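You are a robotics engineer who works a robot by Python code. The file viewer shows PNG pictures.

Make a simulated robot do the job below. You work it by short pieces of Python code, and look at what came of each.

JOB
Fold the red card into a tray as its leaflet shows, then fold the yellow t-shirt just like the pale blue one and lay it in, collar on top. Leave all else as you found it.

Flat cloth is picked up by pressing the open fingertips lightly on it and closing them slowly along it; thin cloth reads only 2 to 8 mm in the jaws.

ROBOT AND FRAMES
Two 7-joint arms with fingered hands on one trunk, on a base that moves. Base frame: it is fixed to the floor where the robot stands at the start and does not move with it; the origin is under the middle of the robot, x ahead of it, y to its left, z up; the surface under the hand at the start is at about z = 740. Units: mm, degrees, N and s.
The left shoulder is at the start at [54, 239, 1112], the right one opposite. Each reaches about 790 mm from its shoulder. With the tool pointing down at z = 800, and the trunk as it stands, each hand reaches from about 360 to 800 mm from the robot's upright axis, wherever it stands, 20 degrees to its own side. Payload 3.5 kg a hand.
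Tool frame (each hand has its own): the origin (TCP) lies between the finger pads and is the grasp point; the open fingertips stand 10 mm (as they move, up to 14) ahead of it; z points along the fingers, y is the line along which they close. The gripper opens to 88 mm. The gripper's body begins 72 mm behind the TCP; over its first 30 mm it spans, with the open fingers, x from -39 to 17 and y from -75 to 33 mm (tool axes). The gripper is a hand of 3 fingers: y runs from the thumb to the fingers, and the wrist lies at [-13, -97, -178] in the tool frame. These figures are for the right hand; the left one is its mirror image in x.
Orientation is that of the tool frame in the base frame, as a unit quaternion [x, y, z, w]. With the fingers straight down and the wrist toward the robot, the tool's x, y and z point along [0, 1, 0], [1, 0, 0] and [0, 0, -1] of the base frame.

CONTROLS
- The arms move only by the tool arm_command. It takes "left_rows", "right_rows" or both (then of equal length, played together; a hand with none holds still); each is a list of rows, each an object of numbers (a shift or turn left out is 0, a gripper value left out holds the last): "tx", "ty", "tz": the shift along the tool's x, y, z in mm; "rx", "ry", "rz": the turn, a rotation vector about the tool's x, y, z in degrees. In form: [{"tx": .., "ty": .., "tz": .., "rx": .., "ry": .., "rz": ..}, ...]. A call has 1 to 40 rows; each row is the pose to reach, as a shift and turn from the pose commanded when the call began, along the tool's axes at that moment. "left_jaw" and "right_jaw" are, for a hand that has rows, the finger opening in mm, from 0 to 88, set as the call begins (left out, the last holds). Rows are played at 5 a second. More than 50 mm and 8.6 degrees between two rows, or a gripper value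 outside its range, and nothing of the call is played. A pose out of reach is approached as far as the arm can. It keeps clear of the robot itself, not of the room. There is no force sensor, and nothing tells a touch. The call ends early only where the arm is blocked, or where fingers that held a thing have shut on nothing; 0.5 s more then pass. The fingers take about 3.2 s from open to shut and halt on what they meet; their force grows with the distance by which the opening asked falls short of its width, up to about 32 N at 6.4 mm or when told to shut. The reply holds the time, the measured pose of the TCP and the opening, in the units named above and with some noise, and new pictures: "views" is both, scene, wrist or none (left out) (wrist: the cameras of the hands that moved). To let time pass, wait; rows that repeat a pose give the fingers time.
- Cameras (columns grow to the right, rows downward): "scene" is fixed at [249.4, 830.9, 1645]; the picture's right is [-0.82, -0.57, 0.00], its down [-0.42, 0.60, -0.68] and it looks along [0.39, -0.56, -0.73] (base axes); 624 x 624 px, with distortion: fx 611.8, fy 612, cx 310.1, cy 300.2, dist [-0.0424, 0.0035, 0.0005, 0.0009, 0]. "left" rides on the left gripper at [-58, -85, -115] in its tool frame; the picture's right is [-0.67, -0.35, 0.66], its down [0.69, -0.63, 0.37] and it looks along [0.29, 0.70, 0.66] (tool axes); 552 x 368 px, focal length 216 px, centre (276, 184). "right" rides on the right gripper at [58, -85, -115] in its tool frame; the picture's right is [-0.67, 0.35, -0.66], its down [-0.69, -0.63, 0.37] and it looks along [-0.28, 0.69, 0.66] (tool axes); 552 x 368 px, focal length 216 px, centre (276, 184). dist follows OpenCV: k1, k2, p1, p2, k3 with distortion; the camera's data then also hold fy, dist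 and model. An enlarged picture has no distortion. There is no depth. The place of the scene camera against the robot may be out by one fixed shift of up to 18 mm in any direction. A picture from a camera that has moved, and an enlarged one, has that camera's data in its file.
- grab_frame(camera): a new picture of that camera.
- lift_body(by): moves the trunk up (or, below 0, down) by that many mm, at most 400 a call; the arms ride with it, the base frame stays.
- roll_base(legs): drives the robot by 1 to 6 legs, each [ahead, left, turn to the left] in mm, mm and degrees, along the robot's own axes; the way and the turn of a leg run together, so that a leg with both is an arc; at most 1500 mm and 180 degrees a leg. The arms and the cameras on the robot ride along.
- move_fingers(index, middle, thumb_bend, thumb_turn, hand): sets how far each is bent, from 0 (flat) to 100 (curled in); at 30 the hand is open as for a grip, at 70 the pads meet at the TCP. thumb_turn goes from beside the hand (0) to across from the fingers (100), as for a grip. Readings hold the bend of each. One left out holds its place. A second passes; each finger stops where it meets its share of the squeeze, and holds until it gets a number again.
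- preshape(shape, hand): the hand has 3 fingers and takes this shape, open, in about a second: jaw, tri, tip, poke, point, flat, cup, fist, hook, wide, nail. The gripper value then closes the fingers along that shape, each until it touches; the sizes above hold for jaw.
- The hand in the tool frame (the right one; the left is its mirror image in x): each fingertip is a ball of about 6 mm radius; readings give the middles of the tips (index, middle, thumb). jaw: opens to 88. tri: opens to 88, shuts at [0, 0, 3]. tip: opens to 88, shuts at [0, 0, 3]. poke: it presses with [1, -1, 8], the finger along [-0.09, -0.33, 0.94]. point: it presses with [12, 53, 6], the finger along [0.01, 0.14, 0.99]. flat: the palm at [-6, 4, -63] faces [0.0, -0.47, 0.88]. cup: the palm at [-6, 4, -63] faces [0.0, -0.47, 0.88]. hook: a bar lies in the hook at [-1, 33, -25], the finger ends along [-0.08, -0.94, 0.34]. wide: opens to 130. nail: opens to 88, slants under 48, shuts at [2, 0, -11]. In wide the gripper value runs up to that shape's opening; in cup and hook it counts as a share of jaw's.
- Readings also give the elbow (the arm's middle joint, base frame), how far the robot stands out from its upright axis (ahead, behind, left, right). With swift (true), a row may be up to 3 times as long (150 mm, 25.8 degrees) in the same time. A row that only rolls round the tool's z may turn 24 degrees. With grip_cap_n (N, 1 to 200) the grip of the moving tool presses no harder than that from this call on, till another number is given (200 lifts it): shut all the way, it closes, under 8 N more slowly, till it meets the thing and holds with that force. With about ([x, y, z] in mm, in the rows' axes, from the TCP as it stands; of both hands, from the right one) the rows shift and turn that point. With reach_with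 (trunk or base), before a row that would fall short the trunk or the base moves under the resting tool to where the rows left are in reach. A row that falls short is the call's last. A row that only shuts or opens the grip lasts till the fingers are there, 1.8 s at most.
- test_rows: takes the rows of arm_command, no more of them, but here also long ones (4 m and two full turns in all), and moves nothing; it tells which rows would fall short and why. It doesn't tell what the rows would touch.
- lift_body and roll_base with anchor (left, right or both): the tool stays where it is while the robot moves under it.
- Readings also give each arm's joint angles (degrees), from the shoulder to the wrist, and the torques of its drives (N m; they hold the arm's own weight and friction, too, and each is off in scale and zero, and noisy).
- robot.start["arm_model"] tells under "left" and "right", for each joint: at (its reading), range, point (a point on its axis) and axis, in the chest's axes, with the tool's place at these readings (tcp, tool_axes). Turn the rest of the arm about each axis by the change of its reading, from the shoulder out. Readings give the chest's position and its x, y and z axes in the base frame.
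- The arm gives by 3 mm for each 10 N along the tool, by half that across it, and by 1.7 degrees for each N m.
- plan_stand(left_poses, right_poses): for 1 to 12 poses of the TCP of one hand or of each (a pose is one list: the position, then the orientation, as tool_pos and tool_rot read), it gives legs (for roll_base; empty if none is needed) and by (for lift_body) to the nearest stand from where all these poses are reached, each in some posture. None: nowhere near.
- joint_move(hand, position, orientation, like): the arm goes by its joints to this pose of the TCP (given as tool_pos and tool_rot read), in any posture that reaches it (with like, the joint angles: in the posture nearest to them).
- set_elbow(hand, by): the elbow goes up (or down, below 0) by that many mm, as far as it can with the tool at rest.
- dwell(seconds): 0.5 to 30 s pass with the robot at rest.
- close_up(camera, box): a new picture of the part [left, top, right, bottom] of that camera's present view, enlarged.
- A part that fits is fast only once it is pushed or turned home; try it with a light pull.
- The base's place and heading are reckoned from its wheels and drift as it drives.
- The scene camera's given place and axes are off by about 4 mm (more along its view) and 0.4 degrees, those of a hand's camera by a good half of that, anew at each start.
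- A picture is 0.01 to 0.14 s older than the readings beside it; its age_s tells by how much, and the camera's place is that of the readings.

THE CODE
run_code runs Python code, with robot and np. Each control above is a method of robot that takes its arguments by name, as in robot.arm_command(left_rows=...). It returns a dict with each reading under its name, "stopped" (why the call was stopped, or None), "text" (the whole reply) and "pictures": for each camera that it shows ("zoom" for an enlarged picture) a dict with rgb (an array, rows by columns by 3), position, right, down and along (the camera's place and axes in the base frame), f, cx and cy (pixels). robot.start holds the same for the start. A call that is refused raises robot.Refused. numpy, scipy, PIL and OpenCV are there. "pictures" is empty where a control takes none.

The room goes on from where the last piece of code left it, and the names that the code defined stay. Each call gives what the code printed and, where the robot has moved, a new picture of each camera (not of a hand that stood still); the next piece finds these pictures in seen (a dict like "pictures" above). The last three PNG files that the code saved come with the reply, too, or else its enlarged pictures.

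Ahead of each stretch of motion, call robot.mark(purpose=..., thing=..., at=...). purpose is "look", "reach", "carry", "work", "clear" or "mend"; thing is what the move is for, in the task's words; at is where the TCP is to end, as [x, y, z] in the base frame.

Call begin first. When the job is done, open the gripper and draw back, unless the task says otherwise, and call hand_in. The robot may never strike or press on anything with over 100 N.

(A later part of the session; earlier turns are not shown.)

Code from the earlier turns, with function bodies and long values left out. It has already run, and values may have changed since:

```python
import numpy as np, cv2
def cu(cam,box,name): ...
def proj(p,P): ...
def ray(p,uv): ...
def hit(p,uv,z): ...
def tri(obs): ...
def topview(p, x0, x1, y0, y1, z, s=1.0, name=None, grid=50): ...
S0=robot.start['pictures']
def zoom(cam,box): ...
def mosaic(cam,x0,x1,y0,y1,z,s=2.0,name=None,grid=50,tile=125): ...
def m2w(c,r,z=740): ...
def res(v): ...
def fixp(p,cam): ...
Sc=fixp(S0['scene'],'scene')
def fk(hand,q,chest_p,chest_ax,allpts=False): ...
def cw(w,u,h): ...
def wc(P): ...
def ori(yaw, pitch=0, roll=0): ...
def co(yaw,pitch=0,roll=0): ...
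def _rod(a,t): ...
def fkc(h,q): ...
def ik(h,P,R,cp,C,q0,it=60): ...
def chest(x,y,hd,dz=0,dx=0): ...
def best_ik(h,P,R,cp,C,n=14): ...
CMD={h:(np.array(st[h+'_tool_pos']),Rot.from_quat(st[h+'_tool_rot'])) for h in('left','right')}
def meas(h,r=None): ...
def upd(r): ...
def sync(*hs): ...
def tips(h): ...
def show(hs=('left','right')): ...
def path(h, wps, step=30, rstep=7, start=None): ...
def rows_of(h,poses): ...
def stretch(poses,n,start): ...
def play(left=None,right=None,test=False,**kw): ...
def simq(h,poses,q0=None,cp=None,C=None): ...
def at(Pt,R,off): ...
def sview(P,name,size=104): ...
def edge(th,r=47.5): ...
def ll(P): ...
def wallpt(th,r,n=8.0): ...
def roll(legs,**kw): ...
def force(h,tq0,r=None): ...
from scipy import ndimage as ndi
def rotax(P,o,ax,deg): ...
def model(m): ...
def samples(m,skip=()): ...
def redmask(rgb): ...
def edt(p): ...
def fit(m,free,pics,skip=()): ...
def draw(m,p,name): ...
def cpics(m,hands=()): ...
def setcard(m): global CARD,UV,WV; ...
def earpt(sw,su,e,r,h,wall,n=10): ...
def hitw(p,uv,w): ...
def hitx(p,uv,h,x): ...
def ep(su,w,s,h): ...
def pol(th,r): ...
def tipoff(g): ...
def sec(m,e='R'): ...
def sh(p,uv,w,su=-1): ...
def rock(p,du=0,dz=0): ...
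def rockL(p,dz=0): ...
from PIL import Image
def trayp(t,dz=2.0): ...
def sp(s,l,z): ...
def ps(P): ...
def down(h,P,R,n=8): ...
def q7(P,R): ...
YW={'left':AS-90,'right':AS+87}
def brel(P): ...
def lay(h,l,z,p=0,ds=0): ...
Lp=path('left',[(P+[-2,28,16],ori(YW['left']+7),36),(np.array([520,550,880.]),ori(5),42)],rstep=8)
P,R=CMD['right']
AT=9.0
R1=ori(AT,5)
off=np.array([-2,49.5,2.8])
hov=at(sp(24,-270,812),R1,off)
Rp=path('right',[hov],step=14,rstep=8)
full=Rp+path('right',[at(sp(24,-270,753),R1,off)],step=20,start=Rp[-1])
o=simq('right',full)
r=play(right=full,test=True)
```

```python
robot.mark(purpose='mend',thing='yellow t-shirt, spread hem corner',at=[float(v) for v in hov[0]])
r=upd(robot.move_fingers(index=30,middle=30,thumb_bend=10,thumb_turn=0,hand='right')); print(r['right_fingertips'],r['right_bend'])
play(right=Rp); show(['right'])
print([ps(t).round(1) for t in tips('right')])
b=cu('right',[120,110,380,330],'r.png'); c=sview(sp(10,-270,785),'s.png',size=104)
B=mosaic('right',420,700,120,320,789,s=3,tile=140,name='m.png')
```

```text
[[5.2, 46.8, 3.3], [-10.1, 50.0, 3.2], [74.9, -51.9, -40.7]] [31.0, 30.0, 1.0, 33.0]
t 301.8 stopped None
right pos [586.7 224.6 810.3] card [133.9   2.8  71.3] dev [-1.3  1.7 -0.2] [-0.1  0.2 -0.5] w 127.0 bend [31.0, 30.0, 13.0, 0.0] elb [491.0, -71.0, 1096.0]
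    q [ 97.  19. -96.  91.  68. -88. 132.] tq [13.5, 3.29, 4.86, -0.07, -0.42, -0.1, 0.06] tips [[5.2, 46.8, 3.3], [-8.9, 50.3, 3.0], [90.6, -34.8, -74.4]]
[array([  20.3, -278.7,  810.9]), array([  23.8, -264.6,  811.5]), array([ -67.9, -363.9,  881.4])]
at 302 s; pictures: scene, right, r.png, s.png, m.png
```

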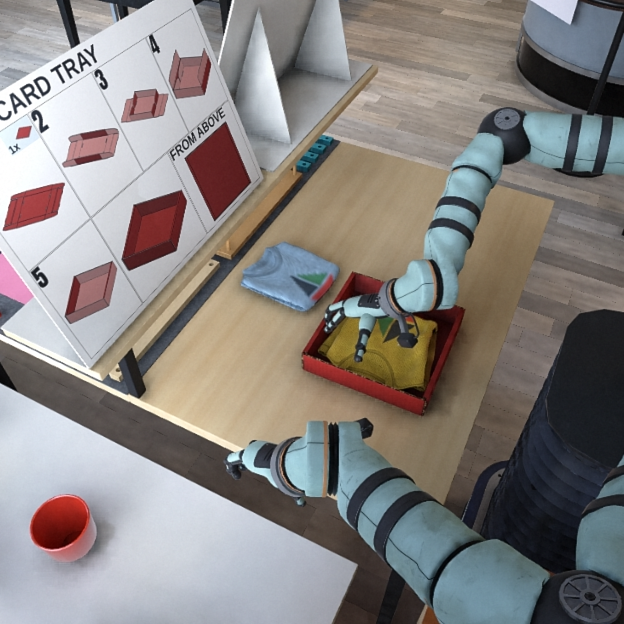

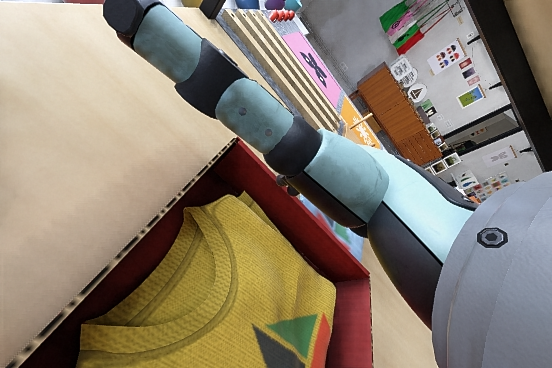

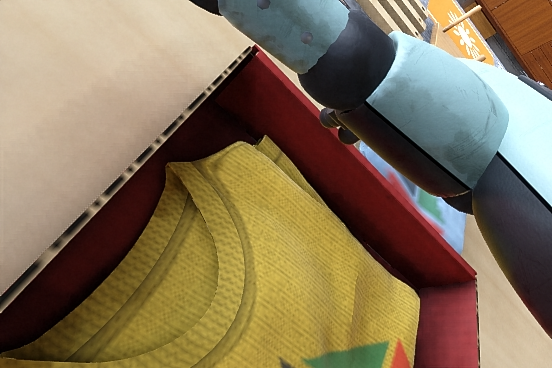

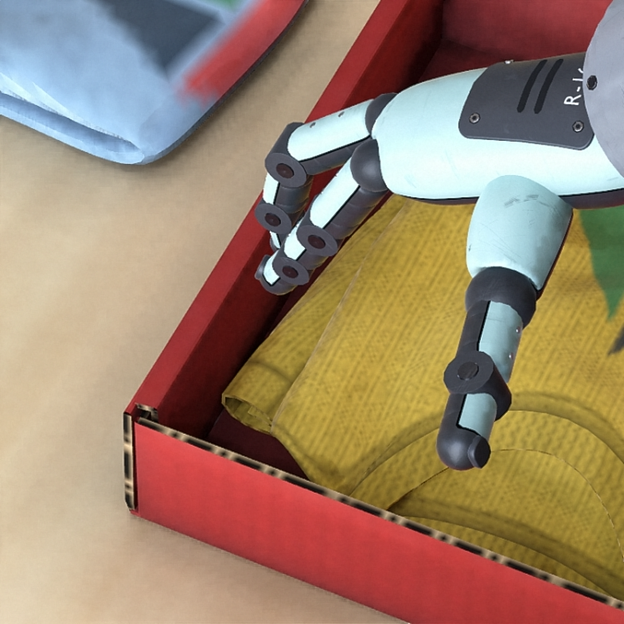

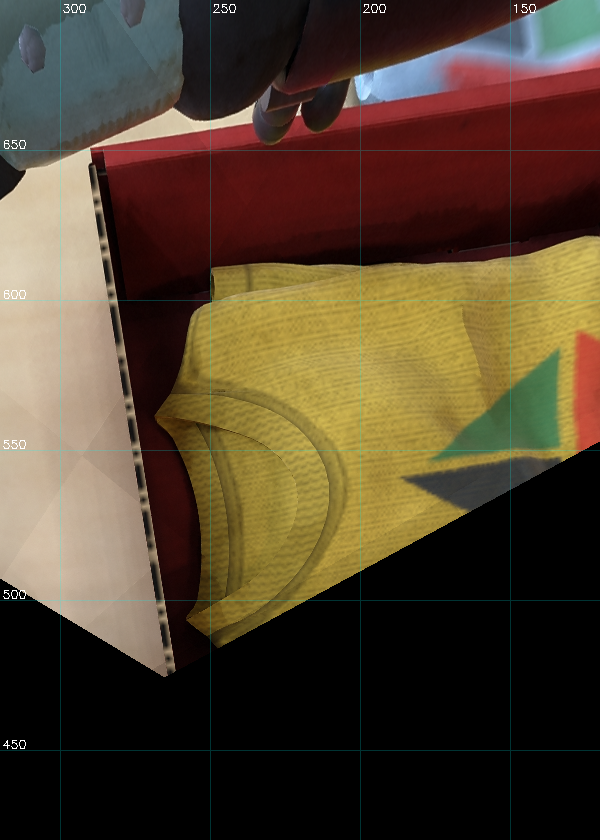

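```python
off=np.array([-1.85,48.55,3.15]); 
P,R=meas('right'); bias=P-CMD['right'][0]; bias[2]=0
def tipat(s,l,z,p,off=off): 
    Pp,Rr=at(sp(s,l,z),ori(AT,p),off); return (Pp-bias,Rr)
Rp=[tipat(24,-272,z,5) for z in(796,780,767,759,754.7)]+[tipat(24-4*i,-272,754.7,5-15*i/8) for i in range(1,9)]
robot.mark(purpose='mend',thing='yellow t-shirt, roll the far hem corner in',at=[float(v) for v in Rp[-1][0]])
play(right=Rp); show(['right'])
print([ps(t).round(1) for t in tips('right')])
c=sview(sp(0,-265,765),'s.png',size=104); b=cu('right',[120,110,380,330],'r.png')
```

```text
t 304.7 stopped None
right pos [558.6 220.4 766.4] card [107.1  -6.7  27.4] dev [-1.1  1.7  0.2] [ 0.1  0.1 -0.1] w 127.5 bend [31.0, 30.0, 10.0, 0.0] elb [487.0, -69.0, 1072.0]
    q [ 92.  18. -94.  84.  78. -81. 120.] tq [13.71, 2.28, 5.02, 0.01, -0.13, 0.05, 0.05] tips [[5.2, 46.8, 3.3], [-10.5, 50.3, 2.7], [90.6, -34.8, -74.4]]
[array([  -9.6, -278.9,  755. ]), array([  -5.9, -263.2,  754.9]), array([ -77.2, -363.4,  845.9])]
at 305 s; pictures: scene, right, s.png, r.png
```

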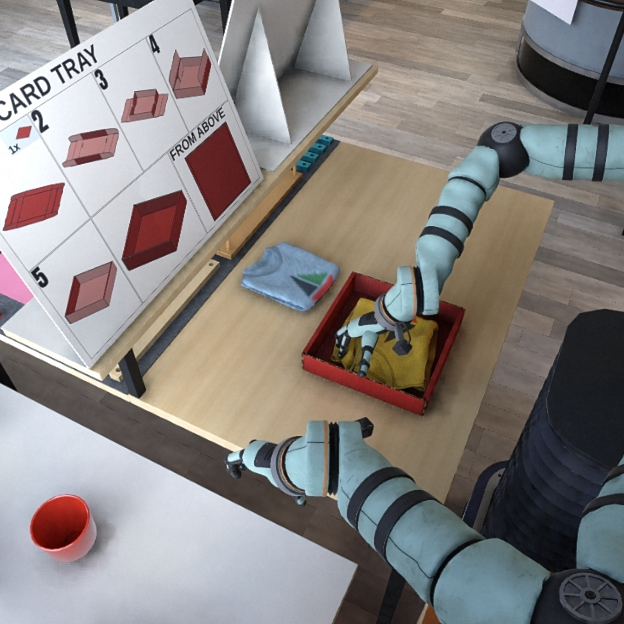

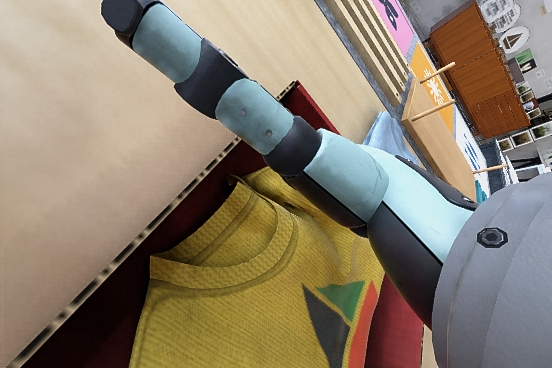

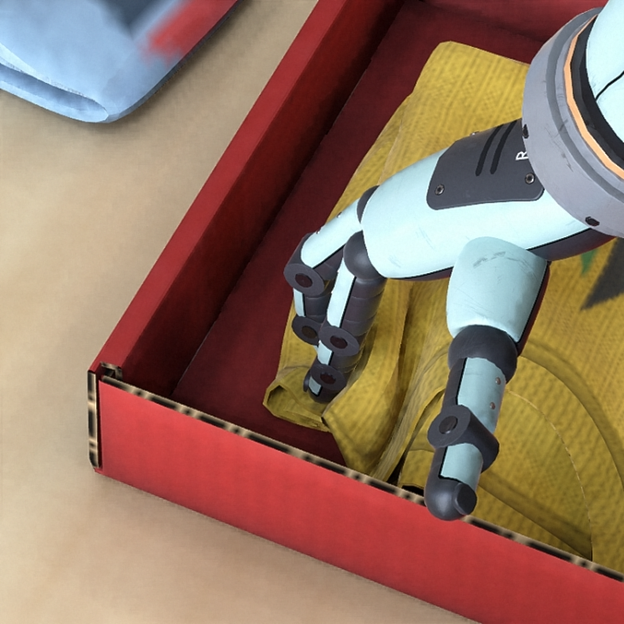

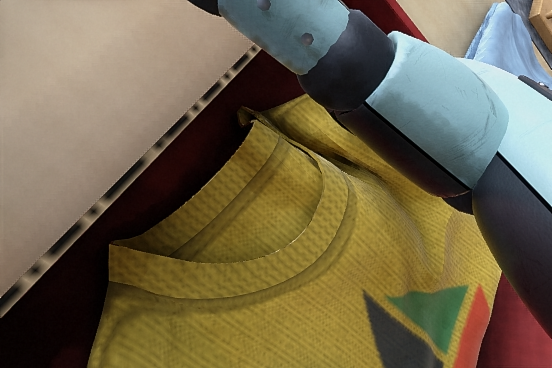

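```python
Rp=[tipat(s,-272,z,p) for s,z,p in((-8,760,-10),(-7.5,770,-10),(-7,785,-9),(-8,805,-7),(-14,825,-4))]
robot.mark(purpose='mend',thing='yellow t-shirt, roll the far hem corner in',at=[float(v) for v in Rp[-1][0]])
play(right=Rp); show(['right'])
c=sview(sp(-60,-240,765),'s.png',size=150); c=sview(sp(-60,-240,765),'s.png',size=150); b=cu('right',[60,140,380,368],'r.png')
im=mosaic('scene',400,700,20,310,754,s=2.6,name='t.png')
```

```text
t 306.2 stopped None
right pos [551.4 219.  831.2] card [100.3  -9.4  92.2] dev [-1.4  1.3 -0.3] [-0.   0.1 -0.2] w 126.6 bend [31.0, 30.0, 14.0, 0.0] elb [494.0, -77.0, 1117.0]
    q [ 99.  22. -93.  95.  80. -89. 130.] tq [13.76, 3.12, 5.66, -0.48, -0.3, -0.01, -0.01] tips [[5.2, 46.8, 3.3], [-10.5, 50.3, 2.7], [90.5, -35.1, -73.1]]
at 306 s; pictures: scene, right, s.png, r.png, t.png
```

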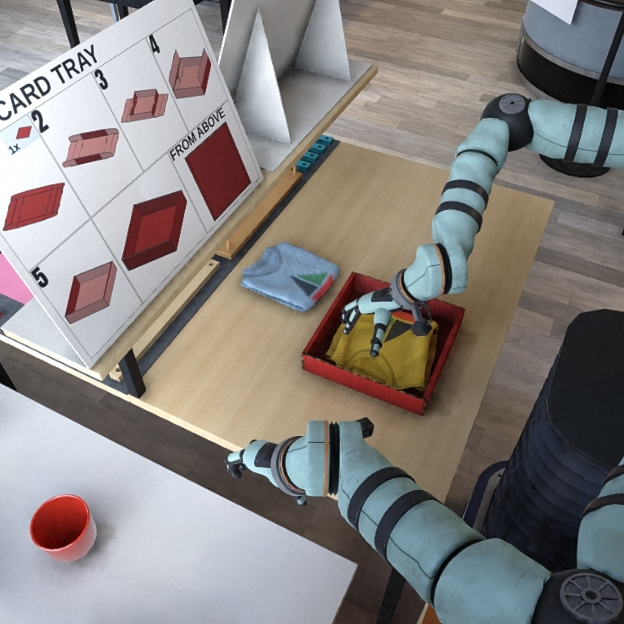

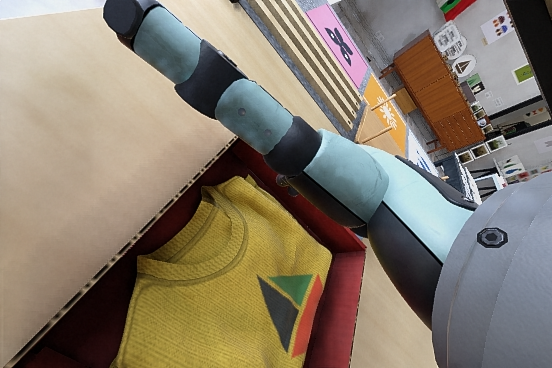

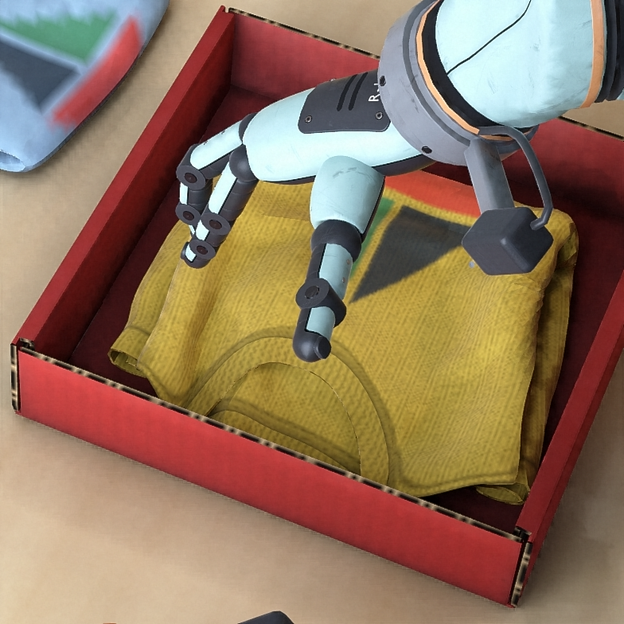

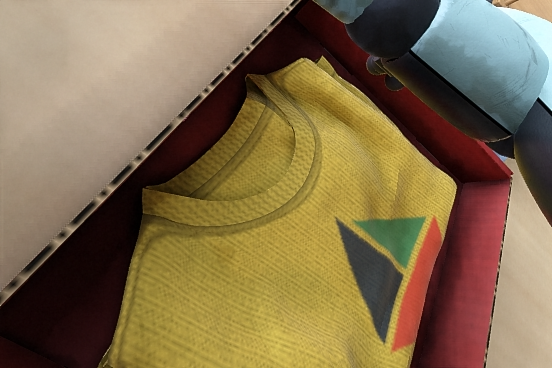

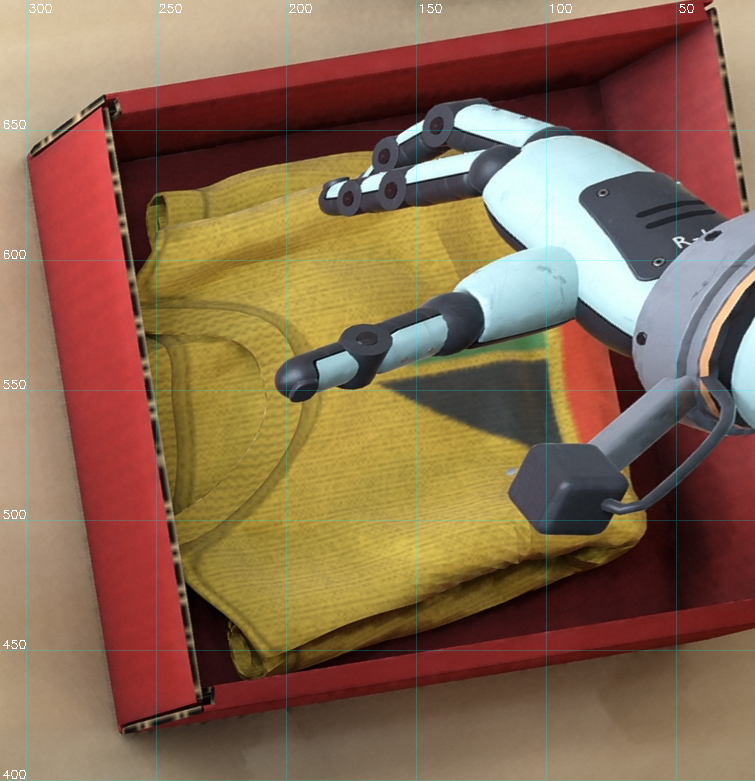

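```python
offT=np.array([0,-49.5,1.5])
Rp=path('right',[tipat(-160,-257,812,0,offT)],step=13)
full=Rp+[tipat(-165,-257,754.7,0,offT),tipat(-133,-257,754.7,14,offT)]
r=play(right=full,test=True); o=simq('right',full); print([round(x[2]) for x in o],o[-1][0].round())
if 'every row is in reach' in r['text']:
    robot.mark(purpose='mend',thing='yellow t-shirt, spread near hem corner',at=[float(v) for v in Rp[-1][0]])
    r=upd(robot.move_fingers(index=0,middle=0,thumb_bend=30,thumb_turn=100,hand='right'))
    play(right=Rp); show(['right'])
    print([ps(t).round(1) for t in tips('right')])
    b=cu('right',[60,160,360,368],'r.png'); c=sview(sp(-140,-255,785),'s.png',size=104)
    A=mosaic('right',400,560,140,300,789,s=4,tile=140); B=mosaic('right',400,560,140,300,753,s=4,tile=140)
    Image.fromarray(np.concatenate([A,B],1)).save('m.png')
```

```text
every row is in reach
right fingertips at the last pose, as now bent (base frame): [[577.0, 213.0, 777.0], [581.0, 198.0, 777.0], [466.0, 282.0, 831.0]]
[40, 37, 33, 30, 27, 26, 16] [  93.   16. -106.  101.   57. -101.  156.]
t 308.9 stopped None
right pos [506.  196.7 813.9] card [ 60.  -40.   74.9] dev [-1.3  1.5  0.4] [ 0.1  0.3 -0.1] w 116.4 bend [0.0, 1.0, 32.0, 100.0] elb [494.0, -80.0, 1115.0]
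    q [100.  22. -98. 108.  75. -96. 146.] tq [11.86, 3.39, 5.05, -0.44, -0.21, -0.04, -0.01] tips [[8.4, 79.0, -18.1], [-9.2, 89.7, -16.6], [-0.5, -50.4, 0.9]]
[array([ -31.5, -266.5,  831.6]), array([ -20.6, -249.1,  830. ]), array([-160.9, -256.3,  813.3])]
at 309 s; pictures: scene, right, r.png, s.png, m.png
```

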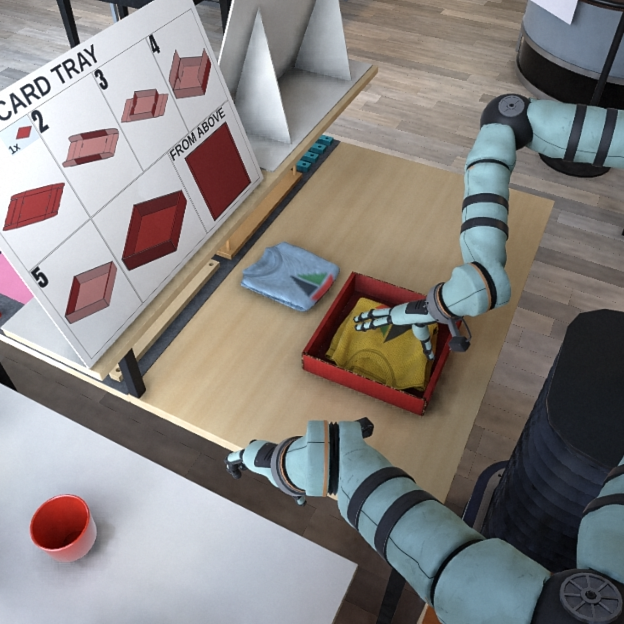

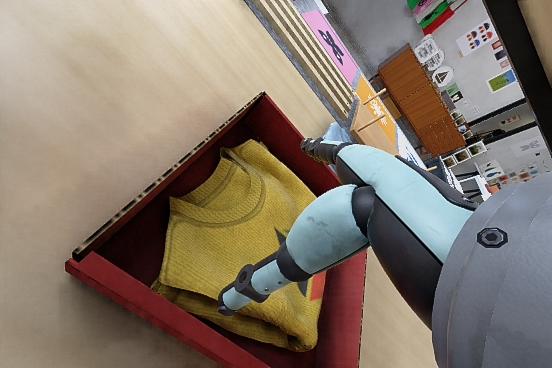

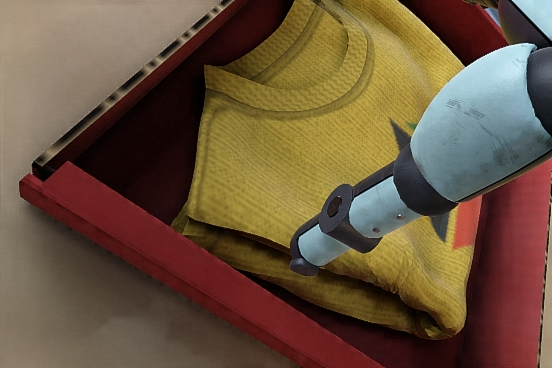

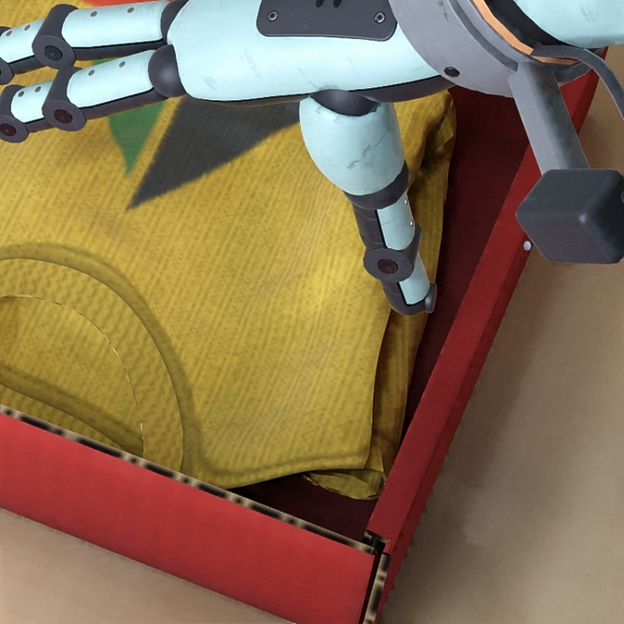

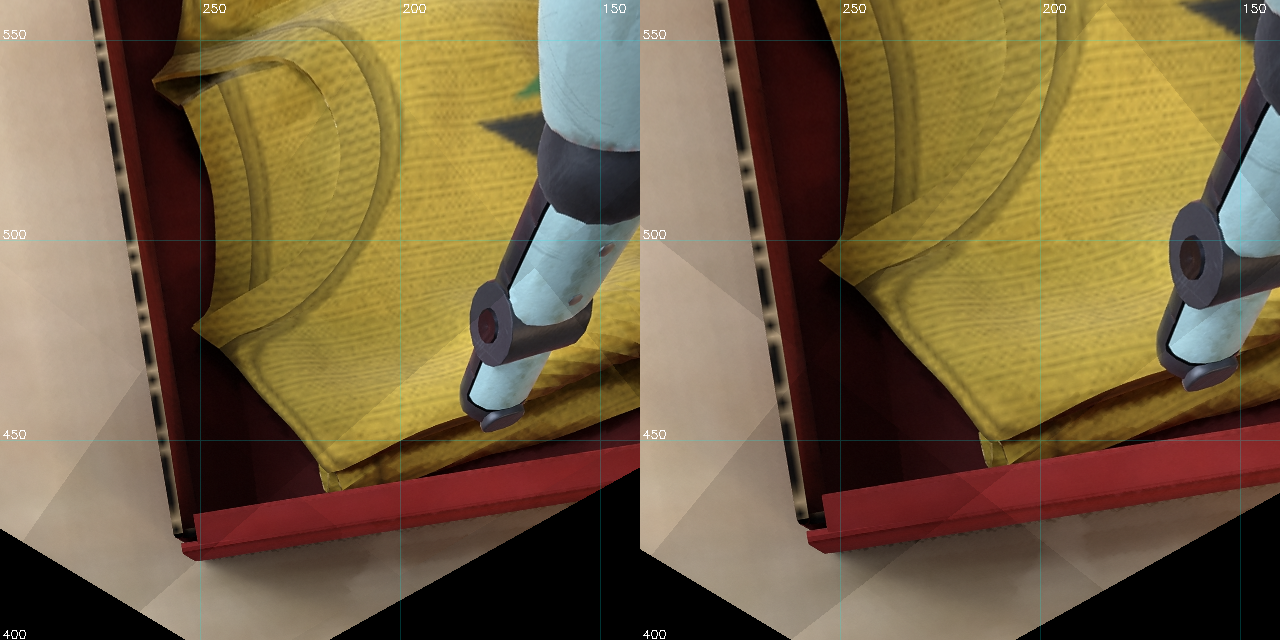

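```python
offT=np.array([-0.3,-50.0,1.3])
Rp=[tipat(s,-253,z,0,offT) for s,z in((-163,797),(-165,781),(-166,768),(-166,759),(-166,754.5))]+[tipat(-166+4.25*i,-253-0.6*i,754.5,14*i/8,offT) for i in range(1,9)]
robot.mark(purpose='mend',thing='yellow t-shirt, roll the near hem corner in',at=[float(v) for v in Rp[-1][0]])
play(right=Rp); show(['right']); print([ps(t).round(1) for t in tips('right')])
b=cu('right',[100,170,360,368],'r.png')
Rp=[tipat(s,-258,z,p,offT) for s,z,p in((-132,760,14),(-132.5,770,14),(-133,785,13),(-132,805,10),(-126,825,6))]
play(right=Rp); show(['right'])
c=sview(sp(-60,-240,765),'s.png',size=150)
A=mosaic('scene',400,700,20,310,754,s=2.4); B=mosaic('right',400,700,20,310,754,s=2.4,tile=140)
Image.fromarray(np.concatenate([A,B],1)).save('m.png')
```

```text
t 311.9 stopped None
right pos [532.3 201.7 767.8] card [ 84.9 -30.1  28.8] dev [-1.2  1.6 -0.1] [ 0.1  0.2 -0.2] w 117.7 bend [0.0, 1.0, 30.0, 99.0] elb [485.0, -63.0, 1069.0]
    q [  93.   16. -106.  102.   58. -102.  156.] tq [12.67, 2.12, 5.0, 0.05, -0.32, -0.2, 0.01] tips [[10.2, 80.1, -19.4], [-9.2, 89.7, -16.6], [0.2, -52.0, 0.4]]
[array([ -10.7, -269.3,  805.7]), array([  -0.5, -250. ,  805.3]), array([-134.2, -258.3,  755. ])]
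t 313.2 stopped None
right pos [539.6 202.9 831.2] card [ 91.8 -27.5  92.2] dev [-1.2  1.5 -0.3] [ 0.  -0.  -0.1] w 117.3 bend [0.0, 1.0, 30.0, 99.0] elb [495.0, -81.0, 1120.0]
    q [100.  23. -98. 105.  71. -97. 145.] tq [12.95, 3.23, 4.96, -0.49, -0.35, -0.2, 0.06] tips [[10.2, 80.1, -19.4], [-9.2, 89.7, -16.6], [0.2, -52.0, 0.4]]
at 313 s; pictures: scene, right, r.png, s.png, m.png
```

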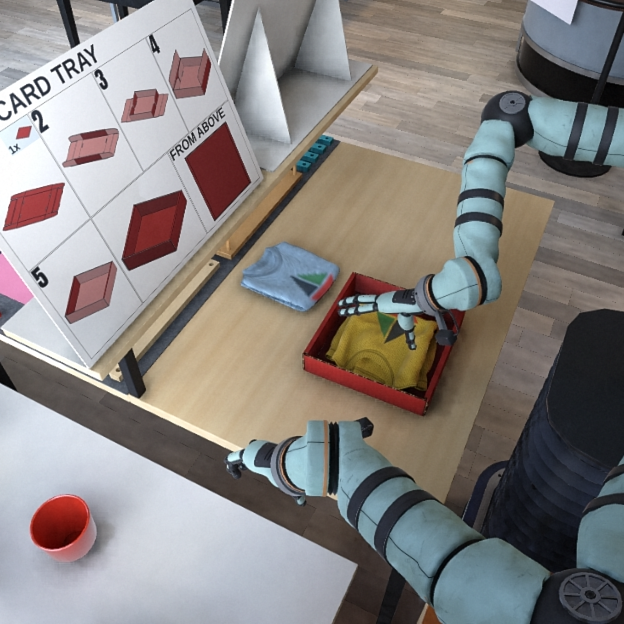

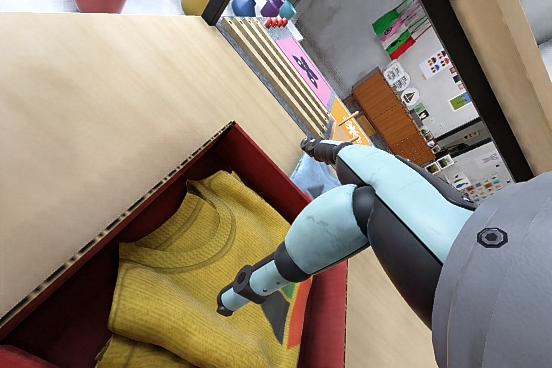

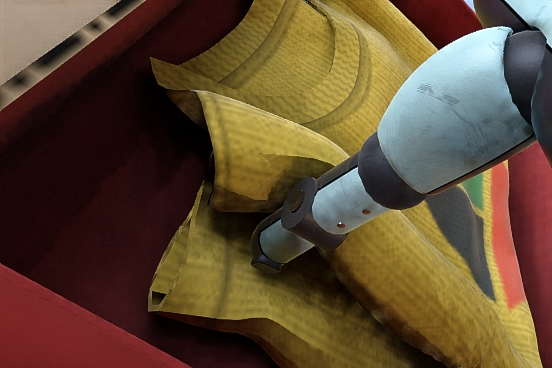

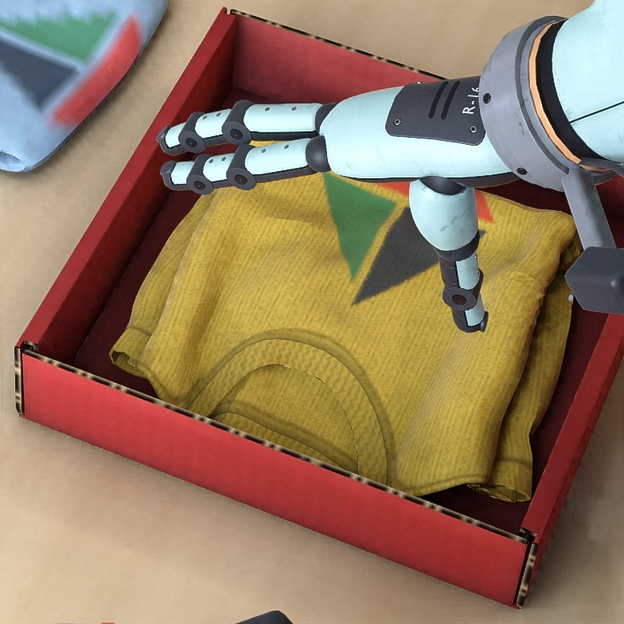

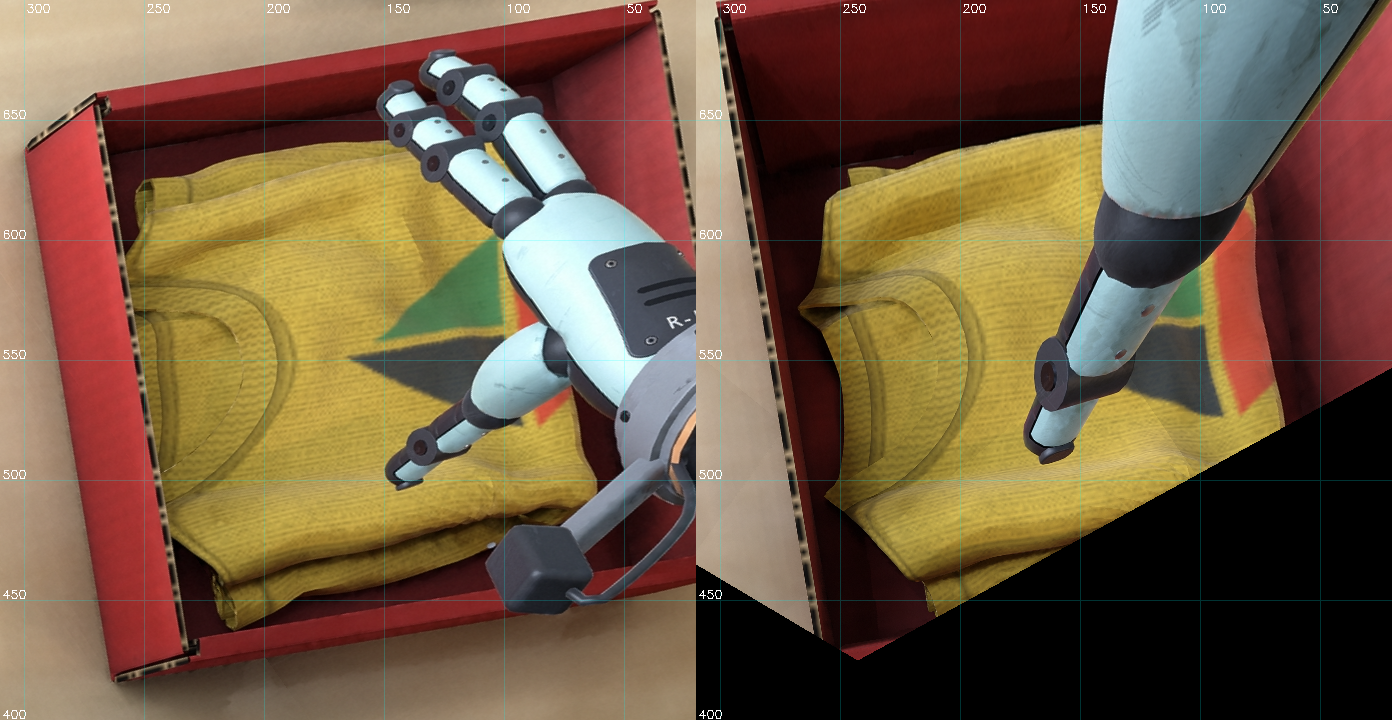

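```python
offT=np.array([0,-51.0,0.8])
Rp=[tipat(s,l,z,p,offT) for s,l,z,p in((-142,-264,816,3),(-156,-269,801,1),(-163,-271,783,0),(-165,-271,768,0),(-165,-271,758,0),(-165,-271,752.5,0))]+[tipat(-165+4.25*i,-271-0.3*i,752.5,12*i/8,offT) for i in range(1,9)]
robot.mark(purpose='mend',thing='yellow t-shirt, roll the near hem corner in',at=[float(v) for v in Rp[-1][0]])
play(right=Rp); show(['right']); print([ps(t).round(1) for t in tips('right')])
b=cu('right',[100,170,360,368],'r.png')
Rp=[tipat(s,-273.5,z,p,offT) for s,z,p in((-131,758,12),(-131.5,768,12),(-132,784,11),(-131,805,9),(-125,825,6))]
play(right=Rp); show(['right'])
c=sview(sp(-60,-240,765),'s.png',size=150)
A=mosaic('scene',400,700,20,310,754,s=2.4); B=mosaic('right',400,700,20,310,754,s=2.4,tile=140)
Image.fromarray(np.concatenate([A,B],1)).save('m.png')
```

```text
t 316.5 stopped None
right pos [532.2 217.  764.3] card [ 81.9 -15.1  25.3] dev [-1.6  1.3  0.4] [ 0.   0.3 -0.2] w 119.3 bend [0.0, 1.0, 30.0, 99.0] elb [482.0, -54.0, 1065.0]
    q [  93.   14. -104.   98.   59.  -99.  153.] tq [11.56, 2.67, 4.68, 0.45, -0.33, -0.2, 0.05] tips [[9.5, 80.3, -21.2], [-9.2, 89.7, -16.6], [0.2, -52.0, 0.4]]
[array([  -7.4, -283.8,  801.4]), array([   2.9, -265.2,  798.8]), array([-132.5, -273.4,  753.3])]
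t 317.9 stopped None
right pos [539.3 218.4 831.2] card [ 88.6 -12.3  92.2] dev [-1.4  1.6  0.1] [ 0.3  0.1 -0.2] w 118.3 bend [1.0, 1.0, 31.0, 99.0] elb [492.0, -69.0, 1115.0]
    q [100.  20. -97. 102.  72. -97. 145.] tq [13.03, 3.02, 5.2, -0.54, -0.32, -0.23, 0.03] tips [[10.5, 79.5, -20.5], [-9.2, 89.7, -16.6], [0.2, -52.0, 0.4]]
at 318 s; pictures: scene, right, r.png, s.png, m.png
```

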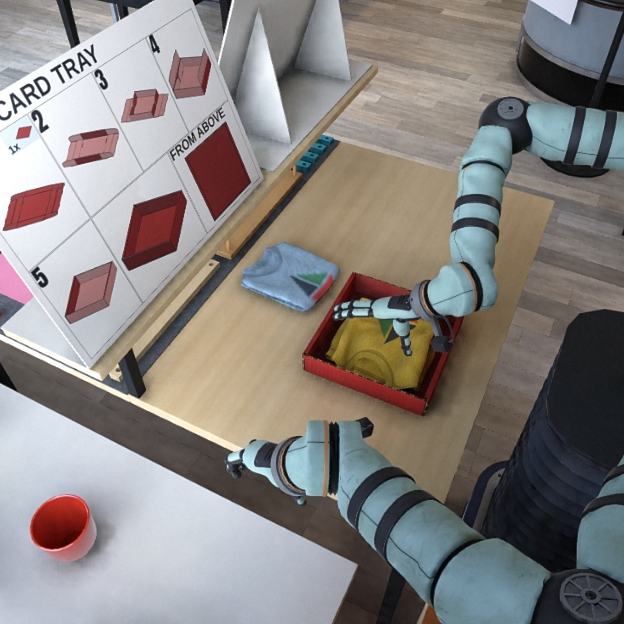

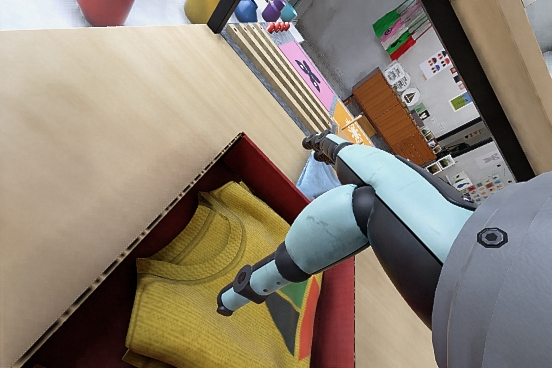

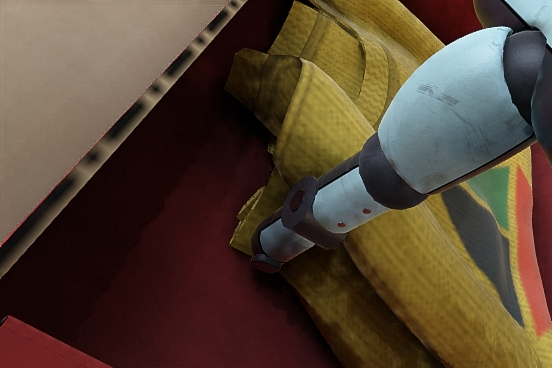

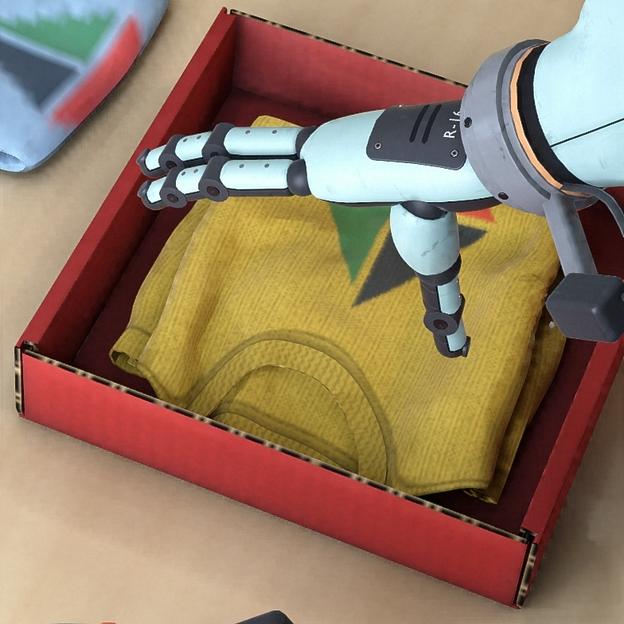

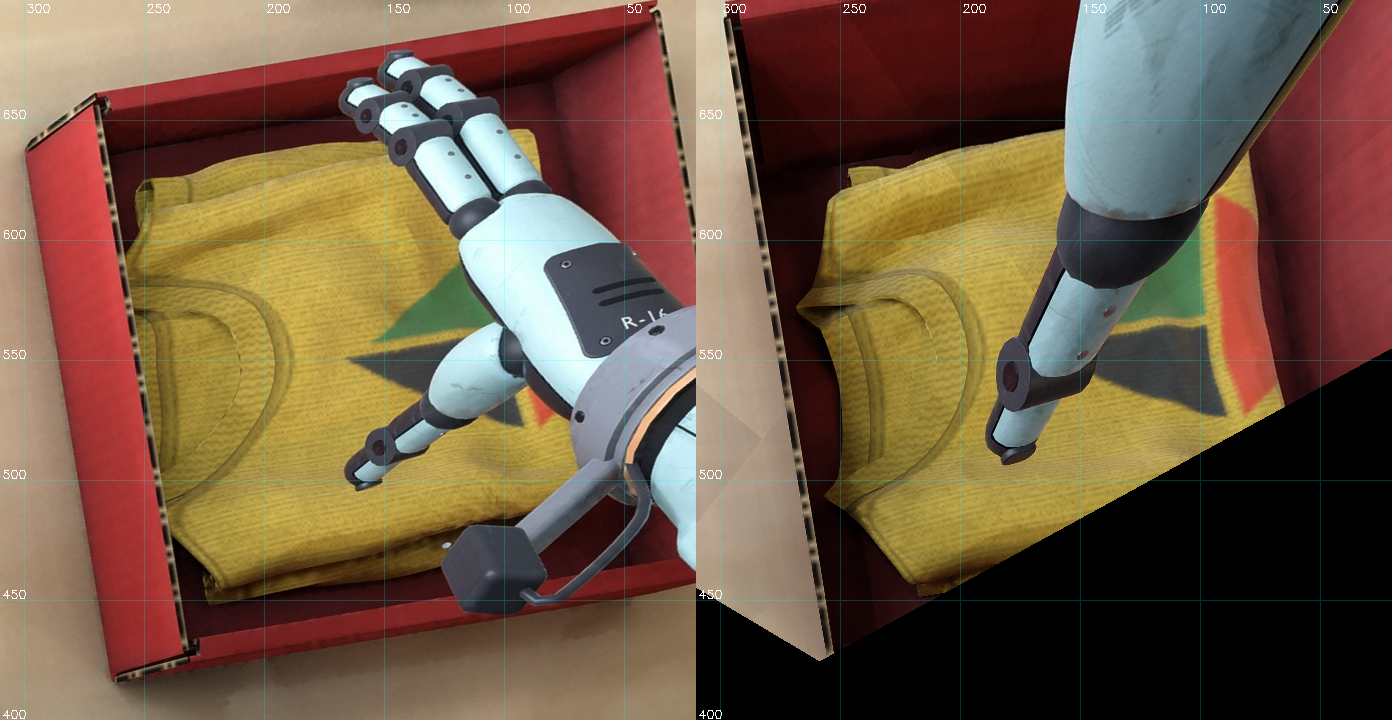

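```python
Rp=[tipat(s,l,z,p,offT) for s,l,z,p in((-98,-269,826,11),(-68,-262,822,16),(-38,-256,813,21),(-12,-251,800,25),(6,-249,784,27),(14,-248,768,27),(15,-248,758,27),(15,-248,752.6,27))]+[tipat(15-4*i,-248,752.6,27-4*i/7,offT) for i in range(1,8)]
up=[tipat(s,-248,z,p,offT) for s,z,p in((-13,758,23),(-12.5,768,23),(-12,784,22),(-13,805,19),(-22,828,14))]
Pq,Rq=Rp[-1]
print('finger/palm heights at the lowest pose',[ps(Pq+Rq.apply(v)).round() for v in([-9,90,-16],[0,50,-40],[0,20,-65],[58,-85,-115])])
r=play(right=Rp+up,test=True)
if 'every row is in reach' in r['text']:
    robot.mark(purpose='mend',thing='yellow t-shirt, tuck in the far side',at=[float(v) for v in Rp[-1][0]])
    play(right=Rp+up); show(['right'])
    c=sview(sp(-60,-240,765),'s.png',size=150)
    A=mosaic('scene',400,700,20,310,752,s=2.4); B=mosaic('right',400,700,20,310,752,s=2.4,tile=140)
    Image.fromarray(np.concatenate([A,B],1)).save('m.png')
```

```text
finger/palm heights at the lowest pose [array([ 111., -239.,  823.]), array([  65., -247.,  830.]), array([  28., -247.,  841.]), array([ -89., -303.,  846.])]
every row is in reach
right fingertips at the last pose, as now bent (base frame): [[714.0, 228.0, 880.0], [726.0, 211.0, 879.0], [595.0, 200.0, 827.0]]
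t 322.4 stopped None
right pos [643.4 207.4 840.2] card [192.9  -3.3 101.2] dev [-1.5  1.2 -0.9] [ 0.2  0.3 -0.3] w 117.9 bend [1.0, 1.0, 31.0, 99.0] elb [495.0, -85.0, 1122.0]
    q [ 100.   23. -100.   90.   60.  -82.  133.] tq [14.51, 3.89, 5.01, -0.84, -0.3, -0.18, 0.07] tips [[10.5, 79.5, -20.5], [-9.2, 89.7, -16.6], [0.5, -49.7, 0.7]]
at 322 s; pictures: scene, right, s.png, m.png
```

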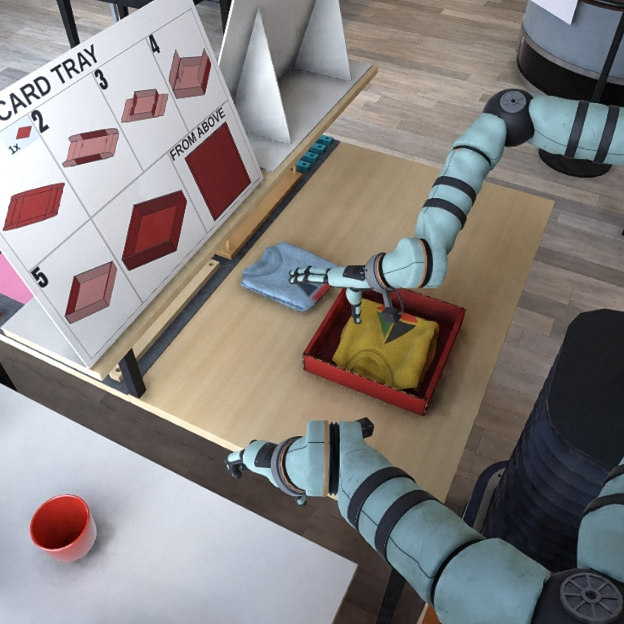

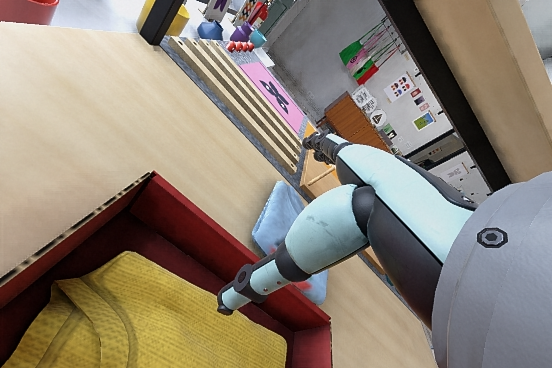

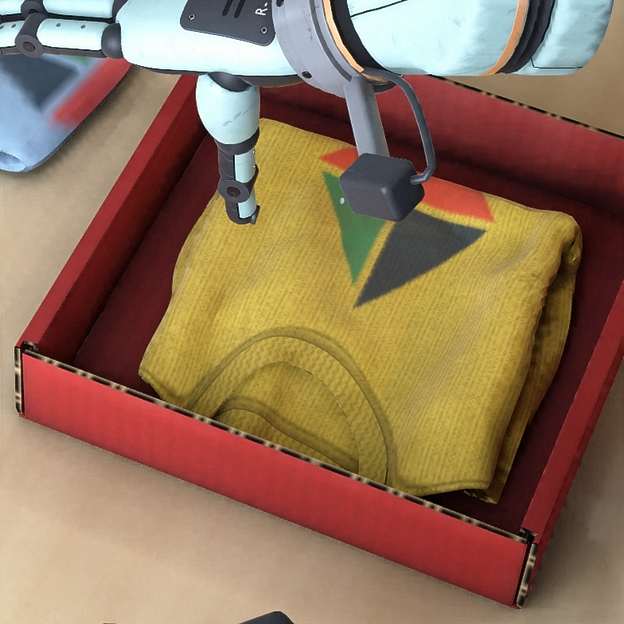

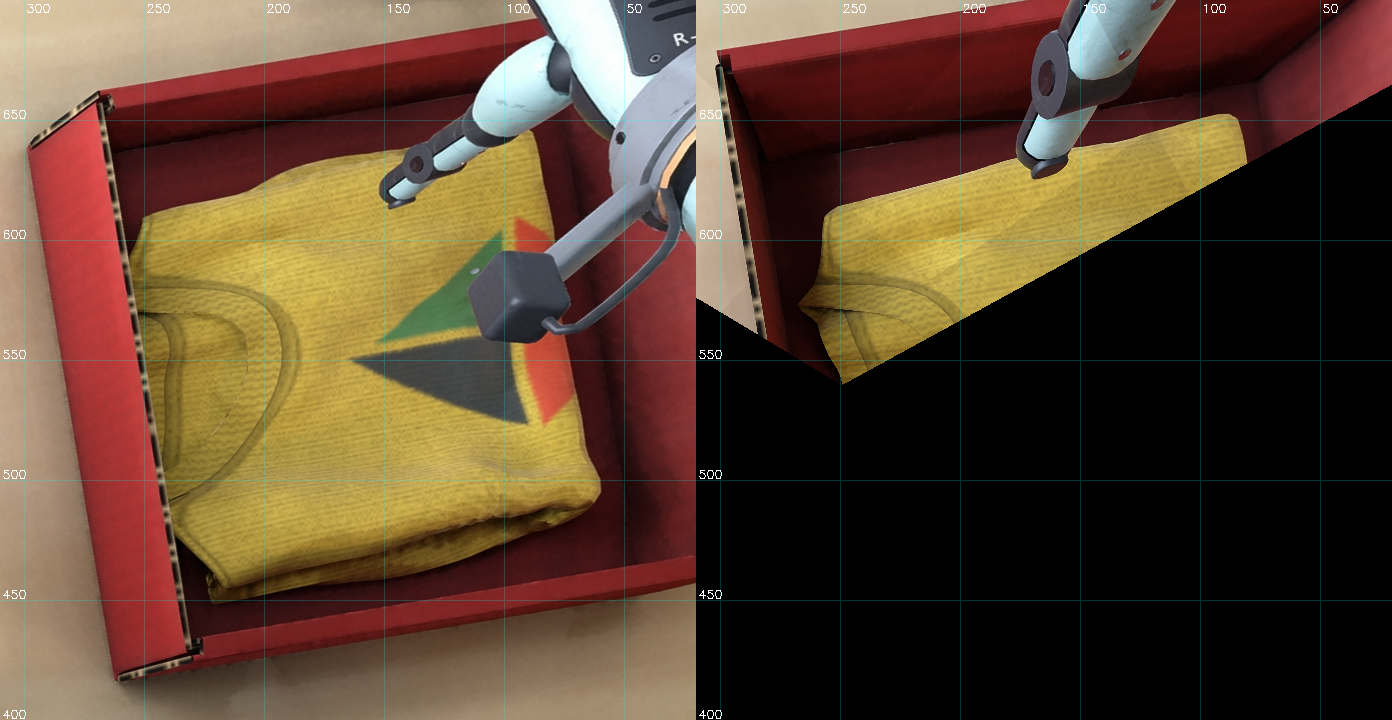

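```python
P,R=CMD['right']
Rp=path('right',[(P+[-8,-14,22],R,30),(P+[-24,-48,44],ori(AT,11),44),(np.array([530,-130,900.]),ori(AT,0),44)])
robot.mark(purpose='clear',thing='yellow t-shirt and tray',at=[530,-130,900])
play(right=Rp,right_jaw=88); show()
im=mosaic('scene',400,920,0,330,755,s=2.2,name='t.png',grid=0)
hsv=cv2.cvtColor(im,cv2.COLOR_RGB2HSV)
for nm,m in(('yellow',(hsv[...,0]>18)&(hsv[...,0]<35)&(hsv[...,1]>150)),('blue',(hsv[...,0]>95)&(hsv[...,0]<120)&(hsv[...,1]>35)&(hsv[...,2]>130))):
    lab,n=ndi.label(ndi.binary_opening(m,iterations=2)); k=np.argmax(np.bincount(lab.ravel())[1:])+1
    pts=np.argwhere(lab==k)[:,::-1].astype(np.float32); rc=cv2.minAreaRect(pts); print(nm,np.round(np.array(rc[1])/2.2),round(rc[2],1),'hull area cm2',round(cv2.contourArea(cv2.convexHull(pts))/2.2**2/100))
c=sview(sp(-70,-220,765),'s.png',size=180)
s0=cv2.resize(S0['scene']['rgb'],(780,780)); s1=cv2.resize(robot.grab_frame(camera='scene')['pictures']['scene']['rgb'],(780,780))
Image.fromarray(np.concatenate([s0,s1],1)).save('cmp.png')
```

```text
t 324.8 stopped None
left pos [519.5 550.2 877.9] card [  5.8 309.6 138.9] dev [-0.5  0.2 -2.1] [-0.4  0.2  0.1] w 81.2 bend [33.0, 34.0, 33.0, 98.0] elb [165.9, 625.0, 1173.0]
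    q [ 66. 100. -75. 114.  77. -41.  56.] tq [6.78, 7.61, 5.02, -0.16, -0.01, 0.26, 0.09] tips [[-4.7, 45.2, 4.0], [8.7, 45.7, 3.8], [0.5, -47.3, 2.0]]
right pos [ 527.2 -129.4  898.9] card [ 143.1 -356.   159.9] dev [-2.8  0.6 -1.1] [ 0.1  0.2 -0.2] w 80.9 bend [31.0, 30.0, 34.0, 97.0] elb [330.0, -397.0, 1203.0]
    q [ 100.   97. -106.  143.   60.  -64.  104.] tq [7.23, 1.82, 3.97, -0.12, -0.22, -0.03, -0.01] tips [[4.6, 48.8, 1.1], [-9.2, 50.2, 3.7], [0.5, -49.7, 0.7]]
yellow [158. 181.] 77.1 hull area cm2 272
blue [176. 158.] 85.8 hull area cm2 259
at 326 s; pictures: scene, right, t.png, s.png, cmp.png
```

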